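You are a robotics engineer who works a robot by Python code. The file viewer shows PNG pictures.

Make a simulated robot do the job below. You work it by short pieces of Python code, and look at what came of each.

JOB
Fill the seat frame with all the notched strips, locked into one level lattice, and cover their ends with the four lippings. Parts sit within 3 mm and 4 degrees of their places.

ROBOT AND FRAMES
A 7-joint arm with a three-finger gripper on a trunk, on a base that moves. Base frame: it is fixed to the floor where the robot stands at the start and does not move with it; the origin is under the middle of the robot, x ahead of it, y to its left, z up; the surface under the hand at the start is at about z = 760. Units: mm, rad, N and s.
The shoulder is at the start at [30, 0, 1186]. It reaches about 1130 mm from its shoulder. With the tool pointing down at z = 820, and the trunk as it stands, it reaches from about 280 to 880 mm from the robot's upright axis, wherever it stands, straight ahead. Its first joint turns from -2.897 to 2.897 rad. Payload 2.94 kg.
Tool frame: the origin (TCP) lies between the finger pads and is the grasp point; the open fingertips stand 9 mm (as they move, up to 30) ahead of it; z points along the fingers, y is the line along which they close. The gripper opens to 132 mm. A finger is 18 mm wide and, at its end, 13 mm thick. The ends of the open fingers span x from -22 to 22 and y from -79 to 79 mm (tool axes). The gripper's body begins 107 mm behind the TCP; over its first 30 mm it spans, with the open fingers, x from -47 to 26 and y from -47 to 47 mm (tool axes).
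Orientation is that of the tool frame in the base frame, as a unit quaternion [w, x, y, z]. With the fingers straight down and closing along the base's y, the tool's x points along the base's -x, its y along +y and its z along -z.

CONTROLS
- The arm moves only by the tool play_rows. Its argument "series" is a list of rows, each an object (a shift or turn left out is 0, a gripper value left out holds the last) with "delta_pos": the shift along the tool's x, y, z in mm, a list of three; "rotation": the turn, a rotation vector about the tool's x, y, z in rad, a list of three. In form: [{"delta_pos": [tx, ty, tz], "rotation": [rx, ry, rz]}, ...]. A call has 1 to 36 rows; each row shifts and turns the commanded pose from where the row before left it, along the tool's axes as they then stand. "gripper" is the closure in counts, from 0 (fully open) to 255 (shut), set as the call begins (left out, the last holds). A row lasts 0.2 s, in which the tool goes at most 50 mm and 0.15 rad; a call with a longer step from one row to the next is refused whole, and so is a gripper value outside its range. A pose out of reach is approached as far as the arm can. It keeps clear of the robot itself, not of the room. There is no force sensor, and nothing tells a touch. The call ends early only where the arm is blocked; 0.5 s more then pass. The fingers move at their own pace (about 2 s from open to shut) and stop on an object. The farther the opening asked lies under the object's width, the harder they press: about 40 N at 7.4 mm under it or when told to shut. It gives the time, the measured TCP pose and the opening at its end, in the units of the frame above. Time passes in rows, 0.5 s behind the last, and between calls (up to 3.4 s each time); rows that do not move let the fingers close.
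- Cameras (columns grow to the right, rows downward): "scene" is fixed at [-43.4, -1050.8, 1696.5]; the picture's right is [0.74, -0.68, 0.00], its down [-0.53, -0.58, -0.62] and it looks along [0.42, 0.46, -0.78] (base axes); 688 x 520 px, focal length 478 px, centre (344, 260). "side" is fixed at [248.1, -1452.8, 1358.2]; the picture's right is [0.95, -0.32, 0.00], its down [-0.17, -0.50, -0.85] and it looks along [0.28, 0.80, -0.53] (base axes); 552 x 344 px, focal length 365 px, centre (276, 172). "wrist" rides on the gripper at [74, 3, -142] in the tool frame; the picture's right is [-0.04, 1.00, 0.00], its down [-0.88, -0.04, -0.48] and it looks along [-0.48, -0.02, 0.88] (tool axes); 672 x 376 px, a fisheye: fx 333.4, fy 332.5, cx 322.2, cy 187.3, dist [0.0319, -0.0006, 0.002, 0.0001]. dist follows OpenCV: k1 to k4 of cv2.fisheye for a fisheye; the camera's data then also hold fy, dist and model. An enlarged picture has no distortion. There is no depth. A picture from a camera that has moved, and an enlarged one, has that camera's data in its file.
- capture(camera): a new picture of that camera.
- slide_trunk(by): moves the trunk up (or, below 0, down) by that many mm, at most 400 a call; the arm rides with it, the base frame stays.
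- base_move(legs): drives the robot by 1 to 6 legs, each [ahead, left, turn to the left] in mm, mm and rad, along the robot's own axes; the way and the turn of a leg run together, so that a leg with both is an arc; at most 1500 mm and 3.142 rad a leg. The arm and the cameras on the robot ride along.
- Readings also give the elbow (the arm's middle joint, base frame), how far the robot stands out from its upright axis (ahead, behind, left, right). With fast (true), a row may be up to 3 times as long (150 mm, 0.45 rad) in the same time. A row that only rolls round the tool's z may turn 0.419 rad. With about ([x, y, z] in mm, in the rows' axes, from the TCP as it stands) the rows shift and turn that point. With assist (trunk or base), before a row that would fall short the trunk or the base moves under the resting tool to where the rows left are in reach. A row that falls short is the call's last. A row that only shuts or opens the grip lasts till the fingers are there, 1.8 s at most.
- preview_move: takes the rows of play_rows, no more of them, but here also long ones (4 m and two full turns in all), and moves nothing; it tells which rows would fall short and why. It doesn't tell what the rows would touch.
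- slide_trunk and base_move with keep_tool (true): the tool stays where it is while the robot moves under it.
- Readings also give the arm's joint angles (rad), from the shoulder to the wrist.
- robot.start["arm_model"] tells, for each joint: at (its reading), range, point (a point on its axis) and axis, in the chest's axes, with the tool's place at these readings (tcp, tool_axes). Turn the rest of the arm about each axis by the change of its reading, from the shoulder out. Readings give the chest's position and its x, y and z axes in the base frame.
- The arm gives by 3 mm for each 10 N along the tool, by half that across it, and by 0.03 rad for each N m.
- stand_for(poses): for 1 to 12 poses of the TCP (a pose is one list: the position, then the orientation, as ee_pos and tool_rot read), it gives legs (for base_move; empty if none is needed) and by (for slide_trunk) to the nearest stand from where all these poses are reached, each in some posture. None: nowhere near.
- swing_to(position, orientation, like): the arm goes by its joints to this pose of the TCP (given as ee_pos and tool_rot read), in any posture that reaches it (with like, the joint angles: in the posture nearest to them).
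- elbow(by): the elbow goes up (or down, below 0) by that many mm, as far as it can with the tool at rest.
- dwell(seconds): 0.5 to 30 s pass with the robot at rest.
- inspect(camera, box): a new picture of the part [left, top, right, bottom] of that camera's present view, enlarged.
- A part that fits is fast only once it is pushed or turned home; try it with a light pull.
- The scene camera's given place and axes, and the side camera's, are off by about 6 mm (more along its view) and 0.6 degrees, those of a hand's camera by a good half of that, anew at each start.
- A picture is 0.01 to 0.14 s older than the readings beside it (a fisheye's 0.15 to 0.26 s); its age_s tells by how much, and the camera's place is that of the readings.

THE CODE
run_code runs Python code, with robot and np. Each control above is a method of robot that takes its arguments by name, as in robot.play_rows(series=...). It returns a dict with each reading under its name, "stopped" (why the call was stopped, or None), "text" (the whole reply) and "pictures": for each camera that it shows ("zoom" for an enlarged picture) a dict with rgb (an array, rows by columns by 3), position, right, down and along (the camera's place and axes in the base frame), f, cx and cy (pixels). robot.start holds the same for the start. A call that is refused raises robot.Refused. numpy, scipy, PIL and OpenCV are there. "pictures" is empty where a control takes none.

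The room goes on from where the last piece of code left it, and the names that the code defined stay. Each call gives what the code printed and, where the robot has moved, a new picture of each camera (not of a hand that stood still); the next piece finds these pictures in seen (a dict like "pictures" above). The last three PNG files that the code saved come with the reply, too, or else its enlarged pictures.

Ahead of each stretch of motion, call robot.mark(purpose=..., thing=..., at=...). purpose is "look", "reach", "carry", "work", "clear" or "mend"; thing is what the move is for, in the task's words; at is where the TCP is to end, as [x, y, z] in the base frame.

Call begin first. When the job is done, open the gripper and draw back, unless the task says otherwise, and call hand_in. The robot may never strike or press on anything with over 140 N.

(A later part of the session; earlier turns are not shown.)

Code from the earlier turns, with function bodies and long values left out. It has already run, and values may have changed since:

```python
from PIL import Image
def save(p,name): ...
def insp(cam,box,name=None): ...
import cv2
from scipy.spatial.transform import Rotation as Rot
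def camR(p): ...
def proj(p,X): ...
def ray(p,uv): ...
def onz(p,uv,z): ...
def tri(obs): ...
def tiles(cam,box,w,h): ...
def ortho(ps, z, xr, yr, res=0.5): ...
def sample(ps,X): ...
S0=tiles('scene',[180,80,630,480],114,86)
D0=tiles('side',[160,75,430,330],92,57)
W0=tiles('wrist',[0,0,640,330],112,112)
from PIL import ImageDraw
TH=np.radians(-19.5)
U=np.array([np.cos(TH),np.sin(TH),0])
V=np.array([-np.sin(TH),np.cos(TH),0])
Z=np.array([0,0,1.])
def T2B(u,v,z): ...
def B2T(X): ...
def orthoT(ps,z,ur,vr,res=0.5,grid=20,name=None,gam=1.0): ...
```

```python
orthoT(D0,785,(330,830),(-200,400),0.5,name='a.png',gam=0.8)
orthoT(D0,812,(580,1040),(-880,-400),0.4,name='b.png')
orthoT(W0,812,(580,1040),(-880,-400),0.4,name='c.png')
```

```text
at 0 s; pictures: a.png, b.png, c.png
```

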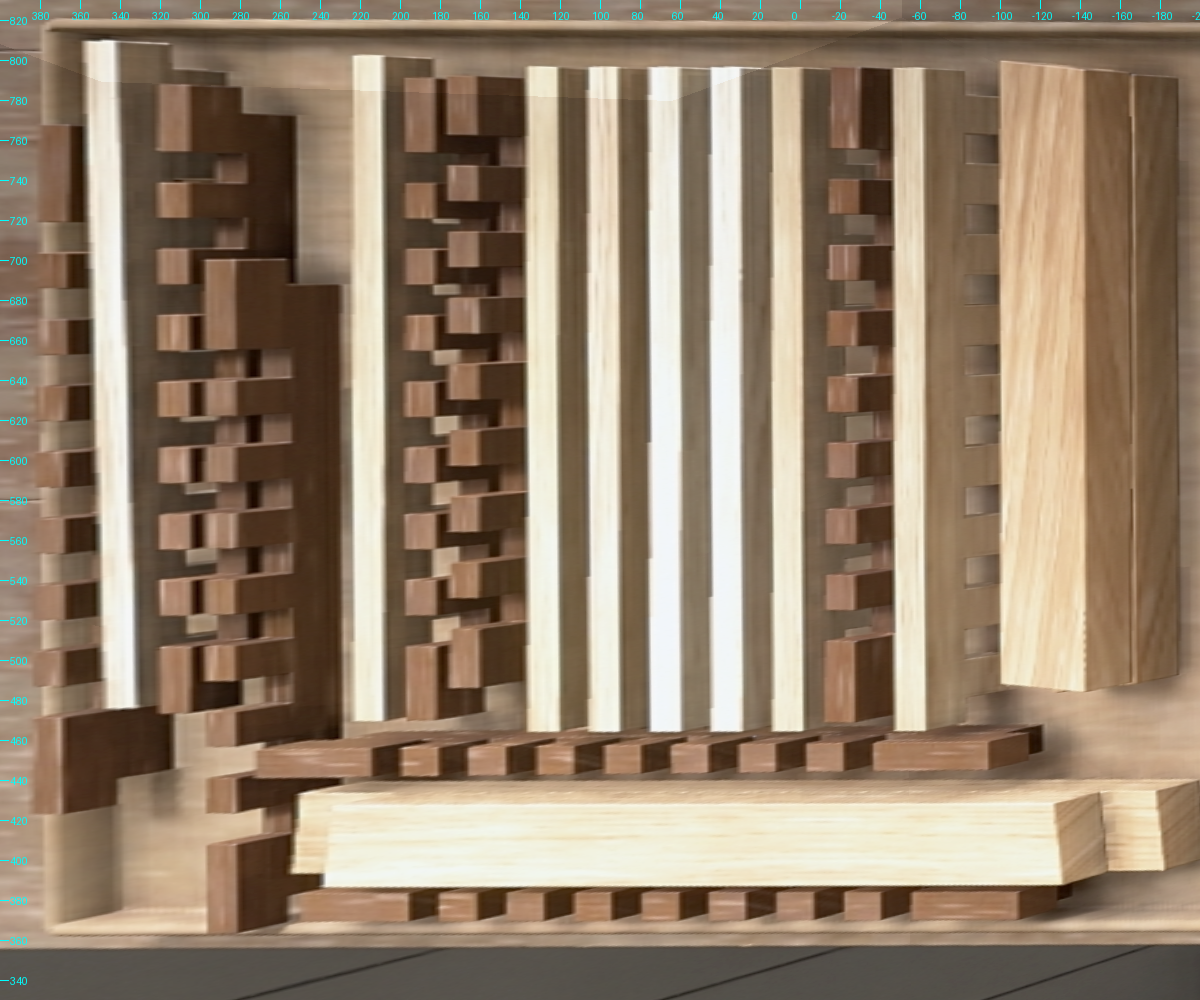

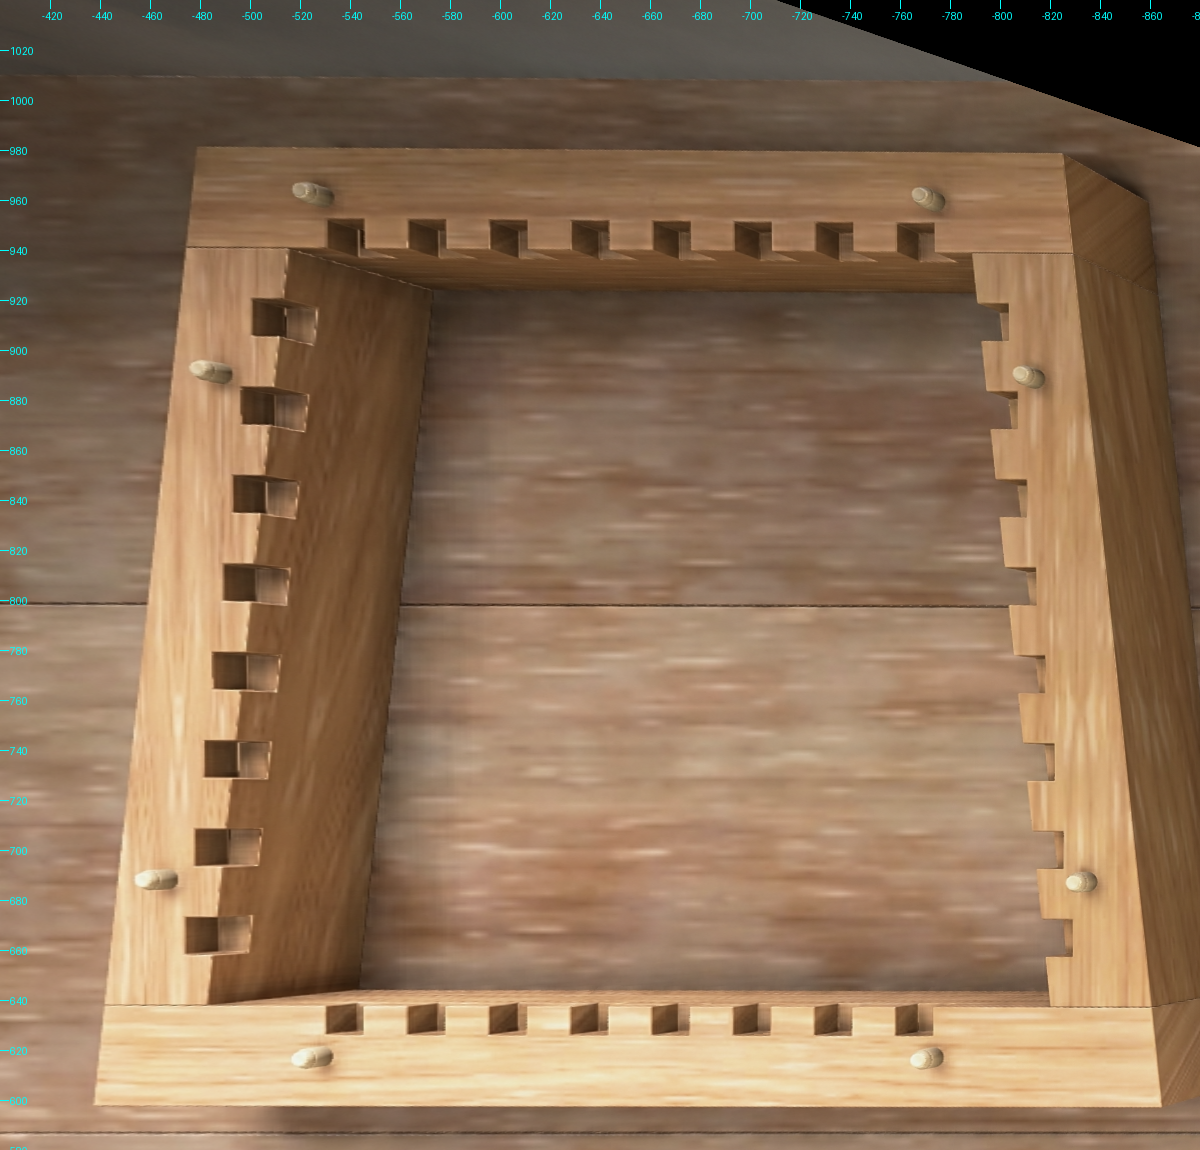

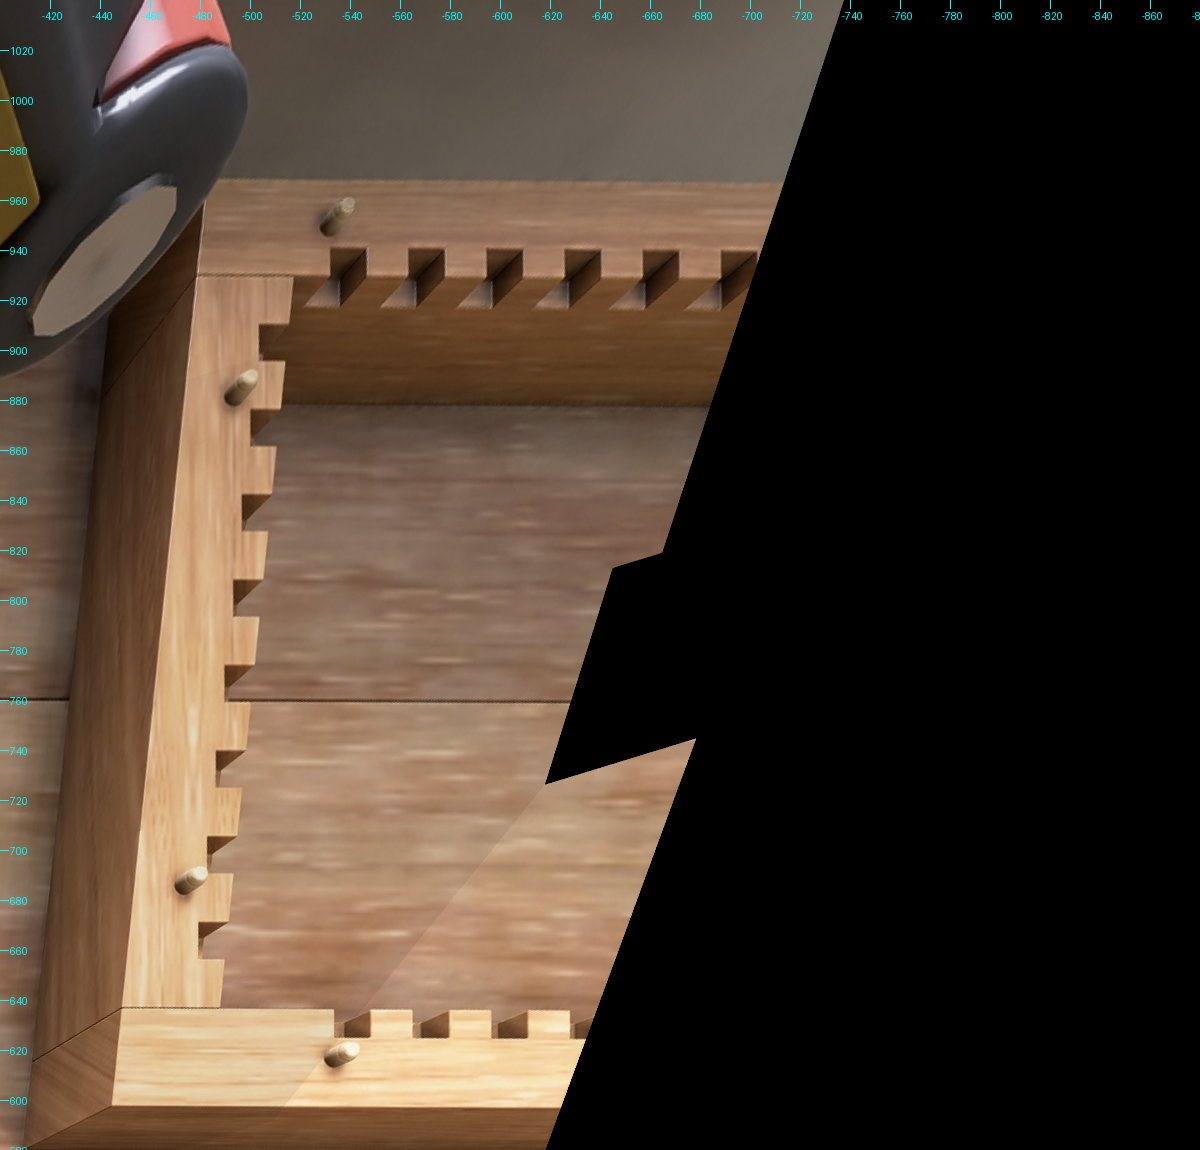

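```python
from scipy.optimize import least_squares
def tp(x,y): return T2B(830-.5*y,400-.5*x,785.)
def fp(x,y): return T2B(1040-.4*y,-400-.4*x,812.)
# name: (group, scene, wrist, side)
P={}
def add(n,g,f,s,w,d): P[n]=(g,[None if q is None else f(*q) for q in (s,w,d)])
add('L1a','s',tp,(950,46),(975,66),(893,67.5)); add('L1b','s',tp,(979,46),(1003,67),(925,68))
add('L1c','s',tp,(944,695),(974,713),(894,731)); add('L1d','s',tp,(972,696),(1002,713),(925,731))
add('L6a','s',tp,(595,41),(625,65),(527,66.5)); add('L6b','s',tp,(623,41),(653,65),(558,67))
add('L6c','s',tp,(587,691),(621,712),(527,731)); add('L6d','s',tp,(616,692),(649,712),(558,731))
add('L8a','s',tp,(168,11),(204,40),(84,41)); add('L8b','s',tp,(196,11),(233,40),(115,41))
add('L8c','s',tp,(178,662),(215,687),(105,708)); add('L8d','s',tp,(207,663),(244,687),(137,708))
add('Da','s',tp,(274,886),(310,908),(207,933)); add('Db','s',tp,(321,706),(358,728),(256,751))
add('Dc','s',tp,(1037,738),(1063,751),(989,769))
add('p1','l',tp,(1062,37),(1093,53),(1000,61)); add('p2','l',tp,(1142,46),(1173,62),(1086,70))
add('p3','l',tp,(1056,646),(1092,662),(1001,682)); add('p4','l',tp,(1136,655),(1173,671),(1086,691))
add('q1','l',tp,(406,757),(447,779),None); add('q2','l',tp,(1104,763),(1142,781),(1057,801)); add('q3','l',tp,(399,836),(439,858),(324,886))
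add('f1','f',fp,(227,145),None,(197,147)); add('f2','f',fp,(1074,160),None,(1064,154))
add('f3','f',fp,(116,1089),(112,1105),(94,1105)); add('f4','f',fp,(1164,1104),None,(1161,1107))
add('f5','f',fp,(315,246),(294,277),(289,249)); add('f6','f',fp,(228,991),(220,1008),(207,1005))
add('f7','f',fp,(986,258),None,(972,253)); add('f8','f',fp,(1056,1003),None,(1050,1006))
add('f9','f',fp,(216,244),(197,275),(186,247)); add('f10','f',fp,(127,990),(122,1007),(105,1005))
add('f11','f',fp,(352,216),(331,247),(328,219)); add('f12','f',fp,(343,1022),(334,1037),(326,1034))
add('f13','f',fp,(672,223),(644,250),(653,221))
add('t1','t',fp,(182,1125),(23,1146),None); add('t2','t',fp,(369,320),None,(432,291))
cams0=[S0[0],W0[0],D0[0]]
def corr(p,c):
    q=dict(p); R=Rot.from_rotvec(c[3:]).as_matrix()
    q['position']=p['position']+c[:3]
    for k in ('right','down','along'): q[k]=R@p[k]
    return q
names=list(P)
def unpack(x):
    c=x[:18].reshape(3,6); zg=dict(zip('slft',x[18:22])); xy=x[22:].reshape(-1,2); return c,zg,xy
def res(x):
    c,zg,xy=unpack(x); r=[]
    for i,n in enumerate(names):
        g,obs=P[n]; X=np.r_[xy[i],zg[g]]
        for j,o in enumerate(obs):
            if o is None: continue
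            d=o-cams0[j]['position']; d/=np.linalg.norm(d); d=Rot.from_rotvec(c[j,3:]).apply(d)
            r+=list(np.cross(X-cams0[j]['position']-c[j,:3],d)/0.35)
    for j,(sp,sr) in enumerate([(5,.008),(2.5,.005),(5,.008)]): r+=list(c[j,:3]/sp)+list(c[j,3:]/sr)
    r.append((zg['t']-760)/5)
    return np.array(r)
x0=np.r_[np.zeros(18),[795,795,815,760],np.concatenate([P[n][1][0][:2] for n in names])]
s=least_squares(res,x0,x_scale='jac'); c,zg,xy=unpack(s.x)
np.set_printoptions(precision=3,suppress=True,linewidth=160)
print(c,zg,np.sqrt(np.mean(s.fun**2)))
cov=np.linalg.inv(s.jac.T@s.jac); print(np.sqrt(np.diag(cov))[:26])
for i,n in enumerate(names): print(n,B2T(np.r_[xy[i],zg[P[n][0]]]))
C0=c.copy()
```

```text
[[ 0.258  1.006  2.238 -0.008  0.003  0.005]
 [-0.403 -0.253 -0.99  -0.005 -0.006 -0.002]
 [ 1.354  0.005 -2.127 -0.008  0.005 -0.003]] {'s': np.float64(788.989525503529), 'l': np.float64(792.7024194430879), 'f': np.float64(808.1230047274295), 't': np.float64(763.8491341681181)} 0.5155152419660647
[2.722 2.864 2.589 0.001 0.001 0.003 2.265 2.376 1.922 0.001 0.001 0.003 3.174 3.695 2.092 0.001 0.001 0.003 2.466 2.452 2.415 2.518 2.685 2.53  2.667 2.509]
L1a [797.184 -89.7   788.99 ]
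L1b [ 797.037 -103.889  788.99 ]
L1c [475.659 -88.452 788.99 ]
L1d [ 475.43  -102.352  788.99 ]
L6a [797.881  84.017 788.99 ]
L6b [797.811  70.085 788.99 ]
L6c [476.578  85.996 788.99 ]
L6d [476.371  71.994 788.99 ]
L8a [810.494 292.5   788.99 ]
L8b [810.521 278.353 788.99 ]
L8c [489.255 285.701 788.99 ]
L8d [489.041 271.399 788.99 ]
Da [379.844 238.623 788.99 ]
Db [468.264 215.373 788.99 ]
Dc [ 456.108 -132.937  788.99 ]
p1 [ 800.03  -147.974  792.702]
p2 [ 795.738 -187.478  792.702]
p3 [ 500.033 -146.513  792.702]
p4 [ 495.56  -186.147  792.702]
q1 [443.134 169.302 792.702]
q2 [ 442.029 -170.887  792.702]
q3 [404.426 172.976 792.702]
f1 [ 980.631 -493.314  808.123]
f2 [ 978.611 -832.673  808.123]
f3 [ 601.845 -451.098  808.123]
f4 [ 599.169 -870.261  808.123]
f5 [ 940.456 -528.654  808.123]
f6 [ 641.335 -495.467  808.123]
f7 [ 938.96  -797.05   808.123]
f8 [ 639.53  -826.626  808.123]
f9 [ 941.053 -488.918  808.123]
f10 [ 641.516 -455.402  808.123]
f11 [ 952.518 -543.616  808.123]
f12 [ 629.452 -541.577  808.123]
f13 [ 951.461 -671.455  808.123]
t1 [ 602.466 -450.989  763.849]
t2 [ 940.603 -527.915  763.849]
at 0 s; pictures: none, as the robot has not moved
```

```python
def corrset(ps,c): return [corr(p,c) for p in ps]
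Sf=corr(robot.start['pictures']['scene'],C0[0]); Df=corr(robot.start['pictures']['side'],C0[2])
def vert(p,name):
    d=-p['position'].copy(); d[2]=0; d/=np.linalg.norm(d); r=np.array([d[1],-d[0],0])
    a=np.arange(-450,450,1.5); z=np.arange(1400,-100,-1.5); zz,aa=np.meshgrid(z,a,indexing='ij')
    I=Image.fromarray((255*(sample([p],aa[...,None]*r+zz[...,None]*Z)/255.)**.7).astype(np.uint8)); dr=ImageDraw.Draw(I)
    for q in range(0,1400,100): dr.line([(0,(1400-q)/1.5),(20,(1400-q)/1.5)],fill='cyan'); dr.text((22,(1400-q)/1.5-5),str(q),fill='cyan')
    for q in range(-400,450,100): dr.line([((q+450)/1.5,0),((q+450)/1.5,20)],fill='cyan'); dr.text(((q+450)/1.5,22),str(q),fill='cyan')
    I.save(name)
vert(Df,'a.png'); vert(Sf,'b.png')
insp('scene',[440,400,688,520],'c.png')
def quat_down(yaw):  # yaw = base angle of the tool's x axis
    R=np.array([[np.cos(yaw),np.sin(yaw),0],[np.sin(yaw),-np.cos(yaw),0],[0,0,-1]]).T
    q=Rot.from_matrix(R).as_quat(); return [q[3],q[0],q[1],q[2]]
def pose(u,v,z,yawT): return list(T2B(u,v,z))+quat_down(TH+np.radians(yawT))
ps=[pose(600,320,810,180),pose(650,283,810,180),pose(390,30,810,90),pose(912,-661,830,90),pose(960,-661,840,90),pose(790,-850,840,180),pose(790,-773,830,180)]
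print(robot.stand_for(poses=[[float(a) for a in p] for p in ps])['text'])
```

```text
legs: None
by: None
at 0 s; pictures: scene, wrist, side, a.png, b.png, c.png
```

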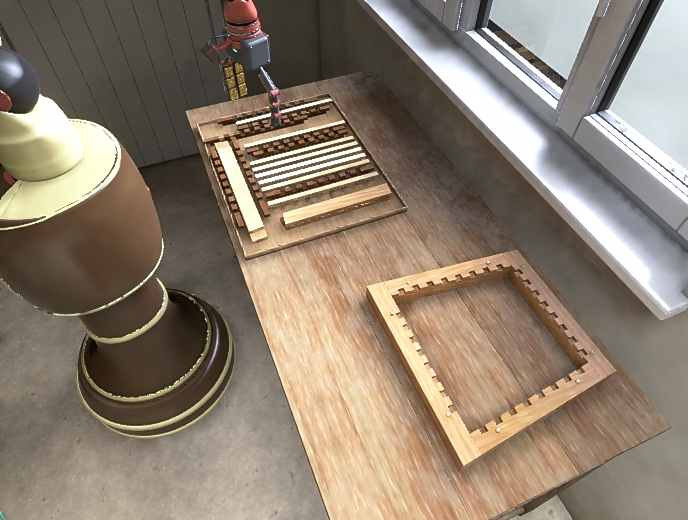

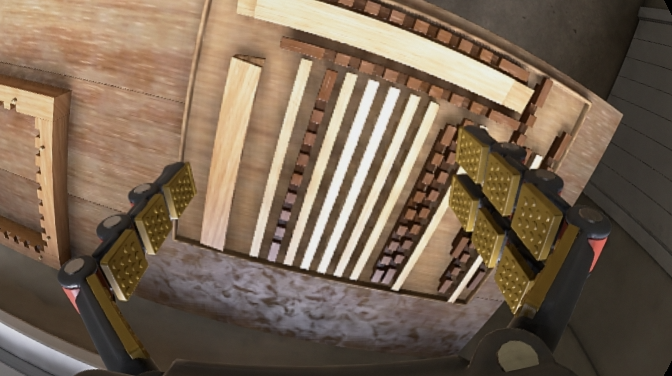

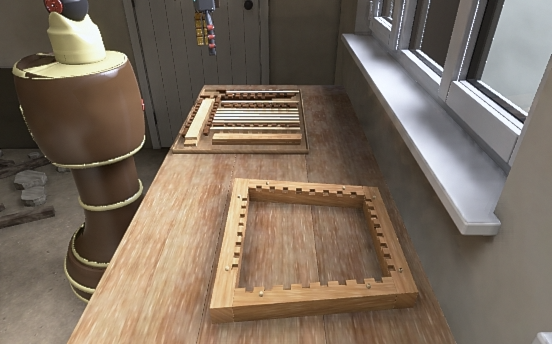

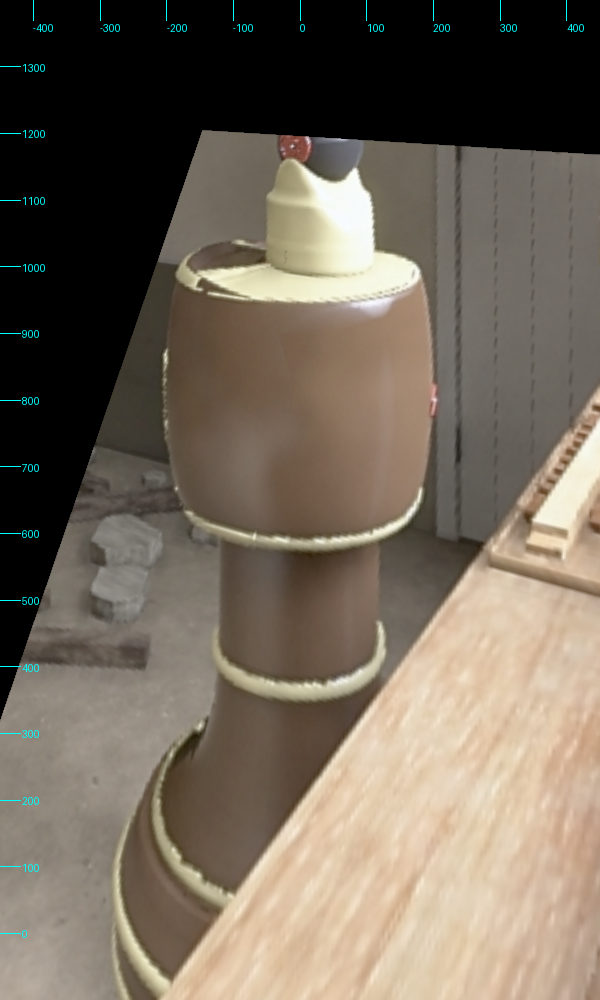

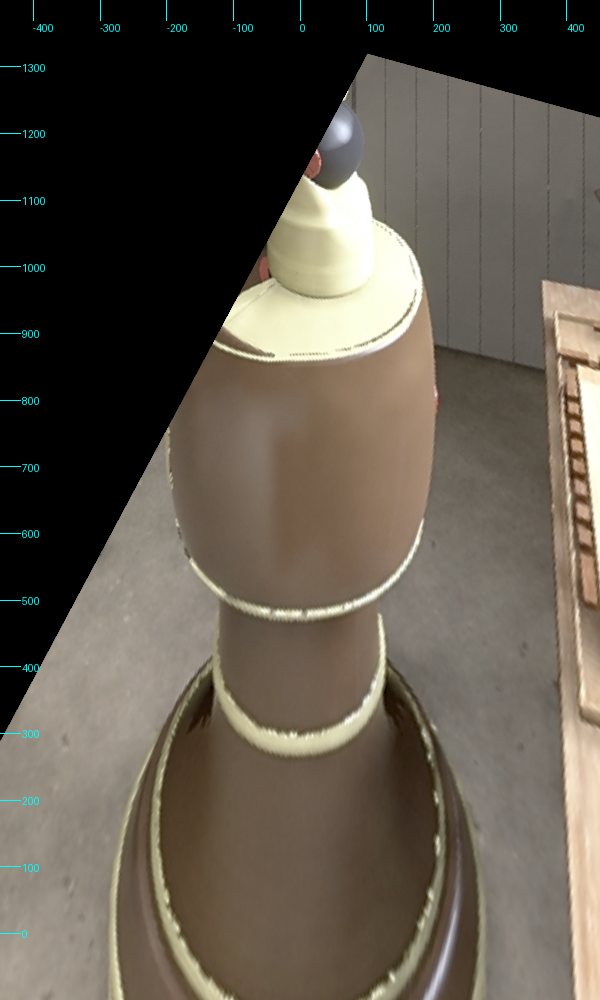

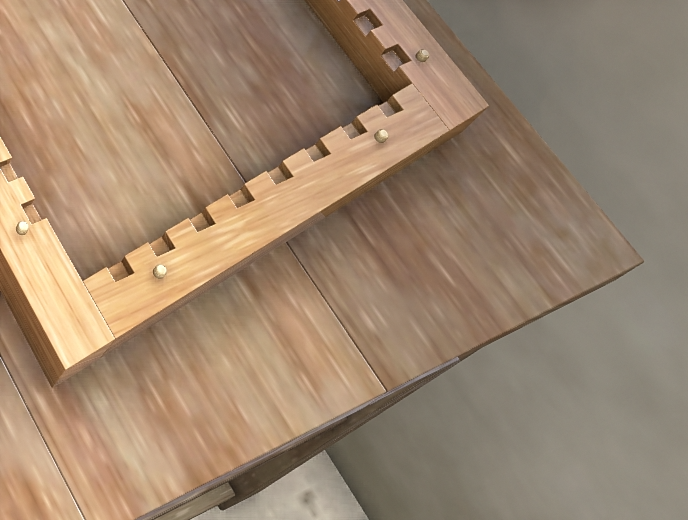

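```python
S0c=corrset(S0,C0[0]); W0c=corrset(W0,C0[1]); D0c=corrset(D0,C0[2])
def planeview(ps,o,ex,ey,w,h,res,name=None,gam=.7,grid=10):
    a=(np.arange(int(w/res))+.5)*res; b=(np.arange(int(h/res))+.5)*res; bb,aa=np.meshgrid(b,a,indexing='ij')
    im=sample(ps,o+aa[...,None]*ex+bb[...,None]*ey); I=Image.fromarray((255*(im/255.)**gam).astype(np.uint8)); d=ImageDraw.Draw(I)
    if grid:
        for q in np.arange(0,w,grid): d.line([(q/res,0),(q/res,6)],fill='cyan'); d.text((q/res,7),'%d'%q,fill='cyan')
        for q in np.arange(0,h,grid): d.line([(0,q/res),(6,q/res)],fill='cyan'); d.text((7,q/res-5),'%d'%q,fill='cyan')
    if name: I.save(name)
    return I
def stack(ims,name,horiz=False):
    ims=[np.asarray(i) for i in ims]
    if horiz:
        h=max(i.shape[0] for i in ims); o=np.hstack([np.pad(i,((0,h-i.shape[0]),(0,4),(0,0))) for i in ims])
    else:
        w=max(i.shape[1] for i in ims); o=np.vstack([np.pad(i,((0,4),(0,w-i.shape[1]),(0,0))) for i in ims])
    Image.fromarray(o).save(name)
ims=[planeview(S0c,T2B(460,-103,800),U,-Z,180,50,.15),planeview(S0c,T2B(630,-103,800),U,-Z,180,50,.15),planeview(D0c,T2B(460,-103,800),U,-Z,180,50,.15)]
stack(ims,'a.png')
ims=[planeview(S0c,T2B(370,224.3,800),U,-Z,180,50,.15),planeview(S0c,T2B(560,221.5,800),U,-Z,180,50,.15),planeview(D0c,T2B(560,221.5,800),U,-Z,180,50,.15)]
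stack(ims,'b.png')
ims=[planeview(S0c,T2B(940.3,-520,820),-V,-Z,180,65,.15),planeview(D0c,T2B(640,-495.3,820),(U*299-V*33.2)/300.8,-Z,180,65,.15)]
stack(ims,'c.png')
```

```text
at 0 s; pictures: a.png, b.png, c.png
```

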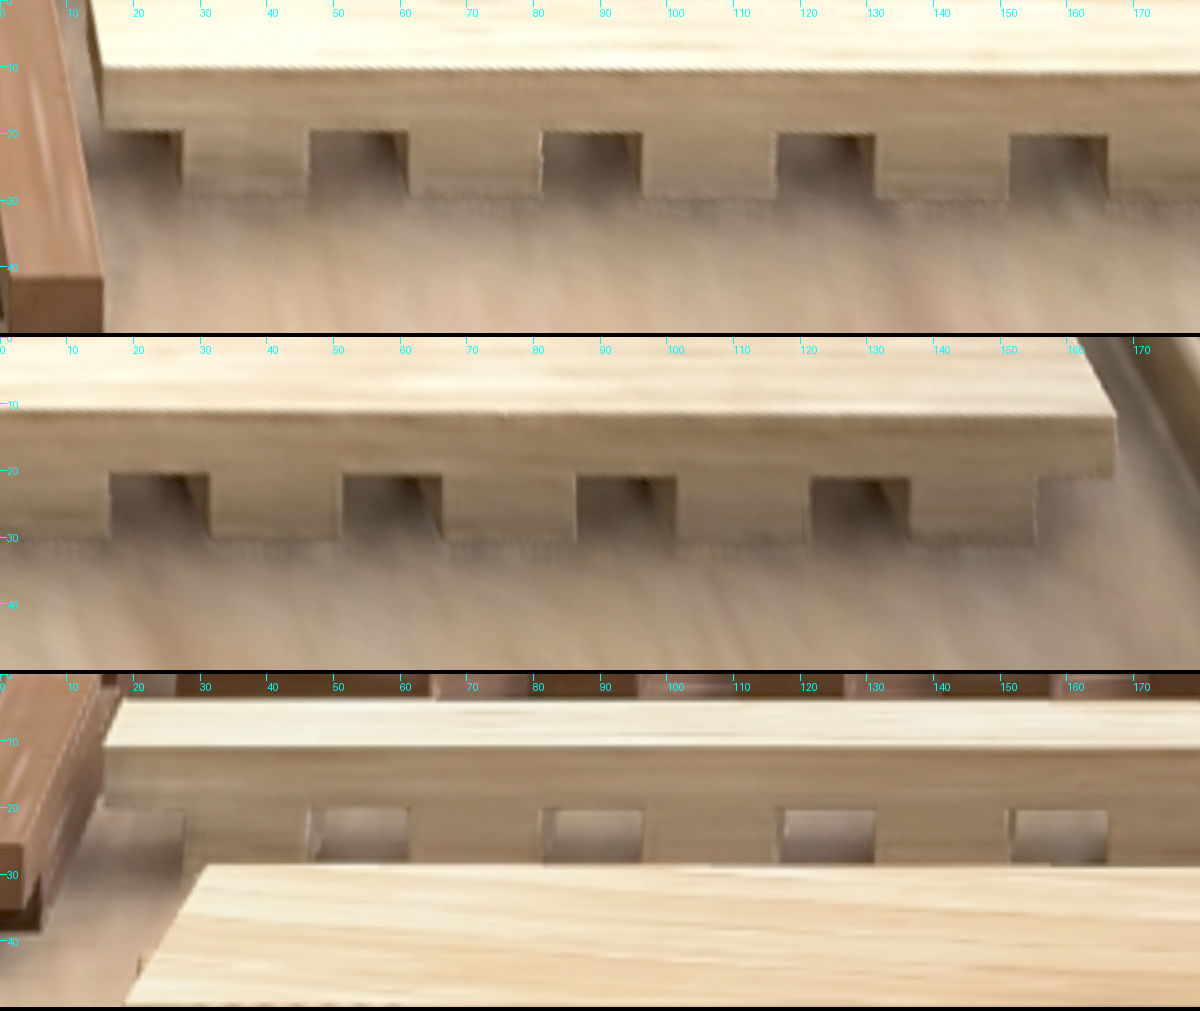

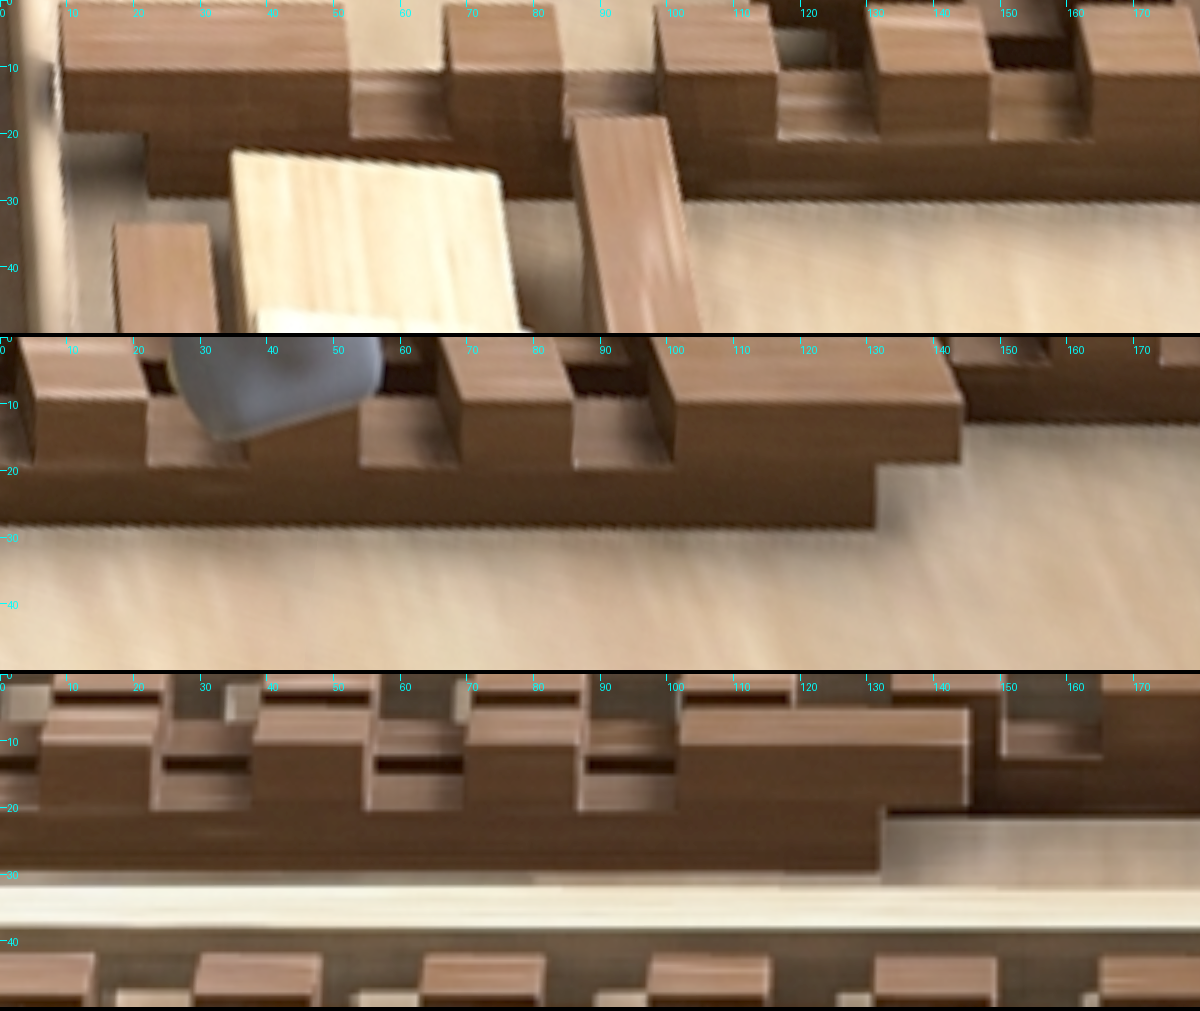

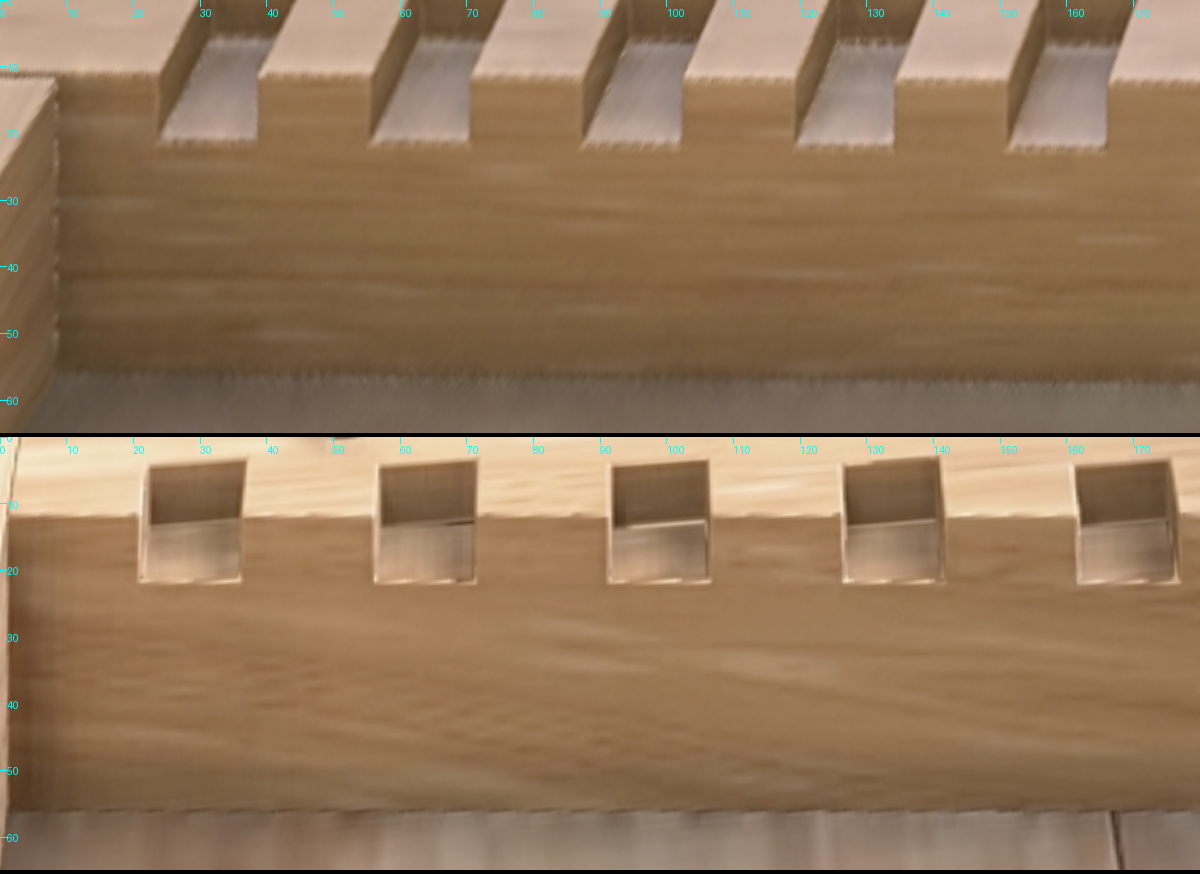

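```python
a=insp('scene',[215,50,300,135]); b=insp('side',[180,0,250,60]); c=insp('wrist',[140,150,215,225]); d=insp('wrist',[440,110,530,240])
save(a,'a.png'); save(b,'b.png'); stack([c['rgb'],d['rgb']],'c.png',True)
```

```text
at 0 s; pictures: a.png, b.png, c.png
```

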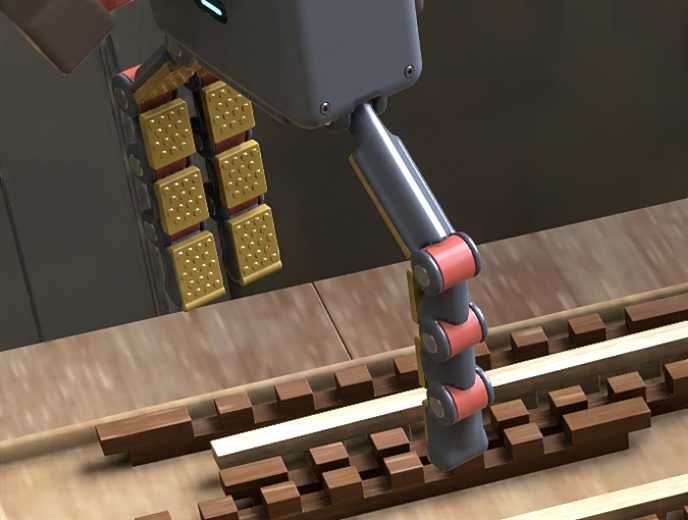

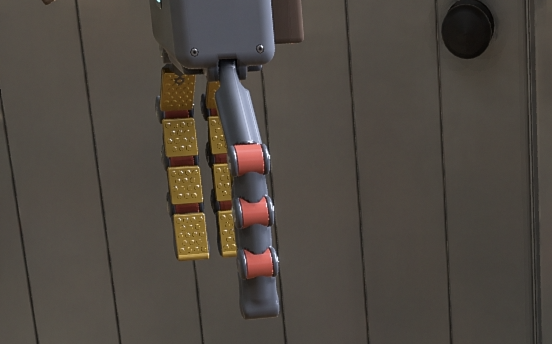

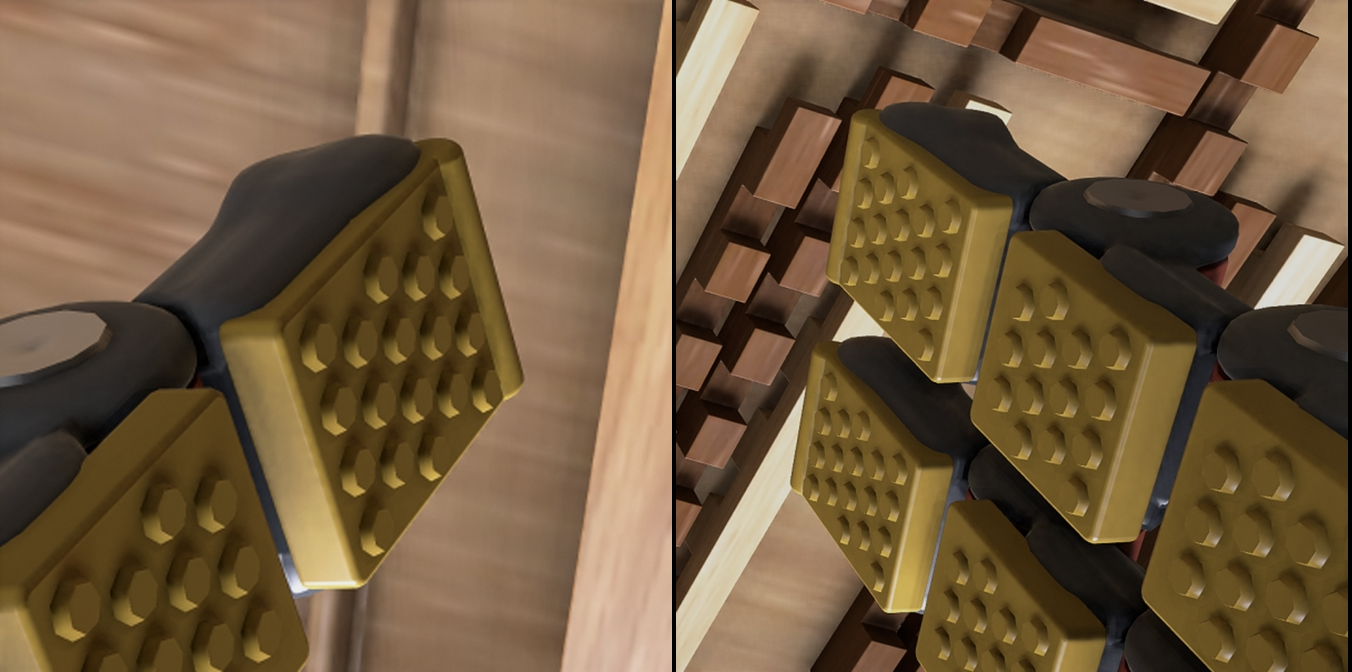

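```python
def Rq(q): return Rot.from_quat([q[1],q[2],q[3],q[0]]).as_matrix()
p0=np.array(robot.start['ee_pos']); R0=Rq(robot.start['tool_rot'])
cc=corr(c,C0[1]); dd=corr(d,C0[1])
i1=planeview([cc],p0+R0@np.array([8.5,-90,-25]),R0[:,1],R0[:,2],40,45,.08,grid=5)
i2=planeview([dd],p0+R0@np.array([21.5,50,-25]),R0[:,1],R0[:,2],40,45,.08,grid=5)
stack([i1,i2],'a.png',True)
i1=planeview([cc],p0+R0@np.array([-25,-66,-25]),R0[:,0],R0[:,2],50,45,.08,grid=5)
i2=planeview([dd],p0+R0@np.array([-25,66,-25]),R0[:,0],R0[:,2],50,45,.08,grid=5)
stack([i1,i2],'b.png',True)
```

```text
at 0 s; pictures: a.png, b.png
```

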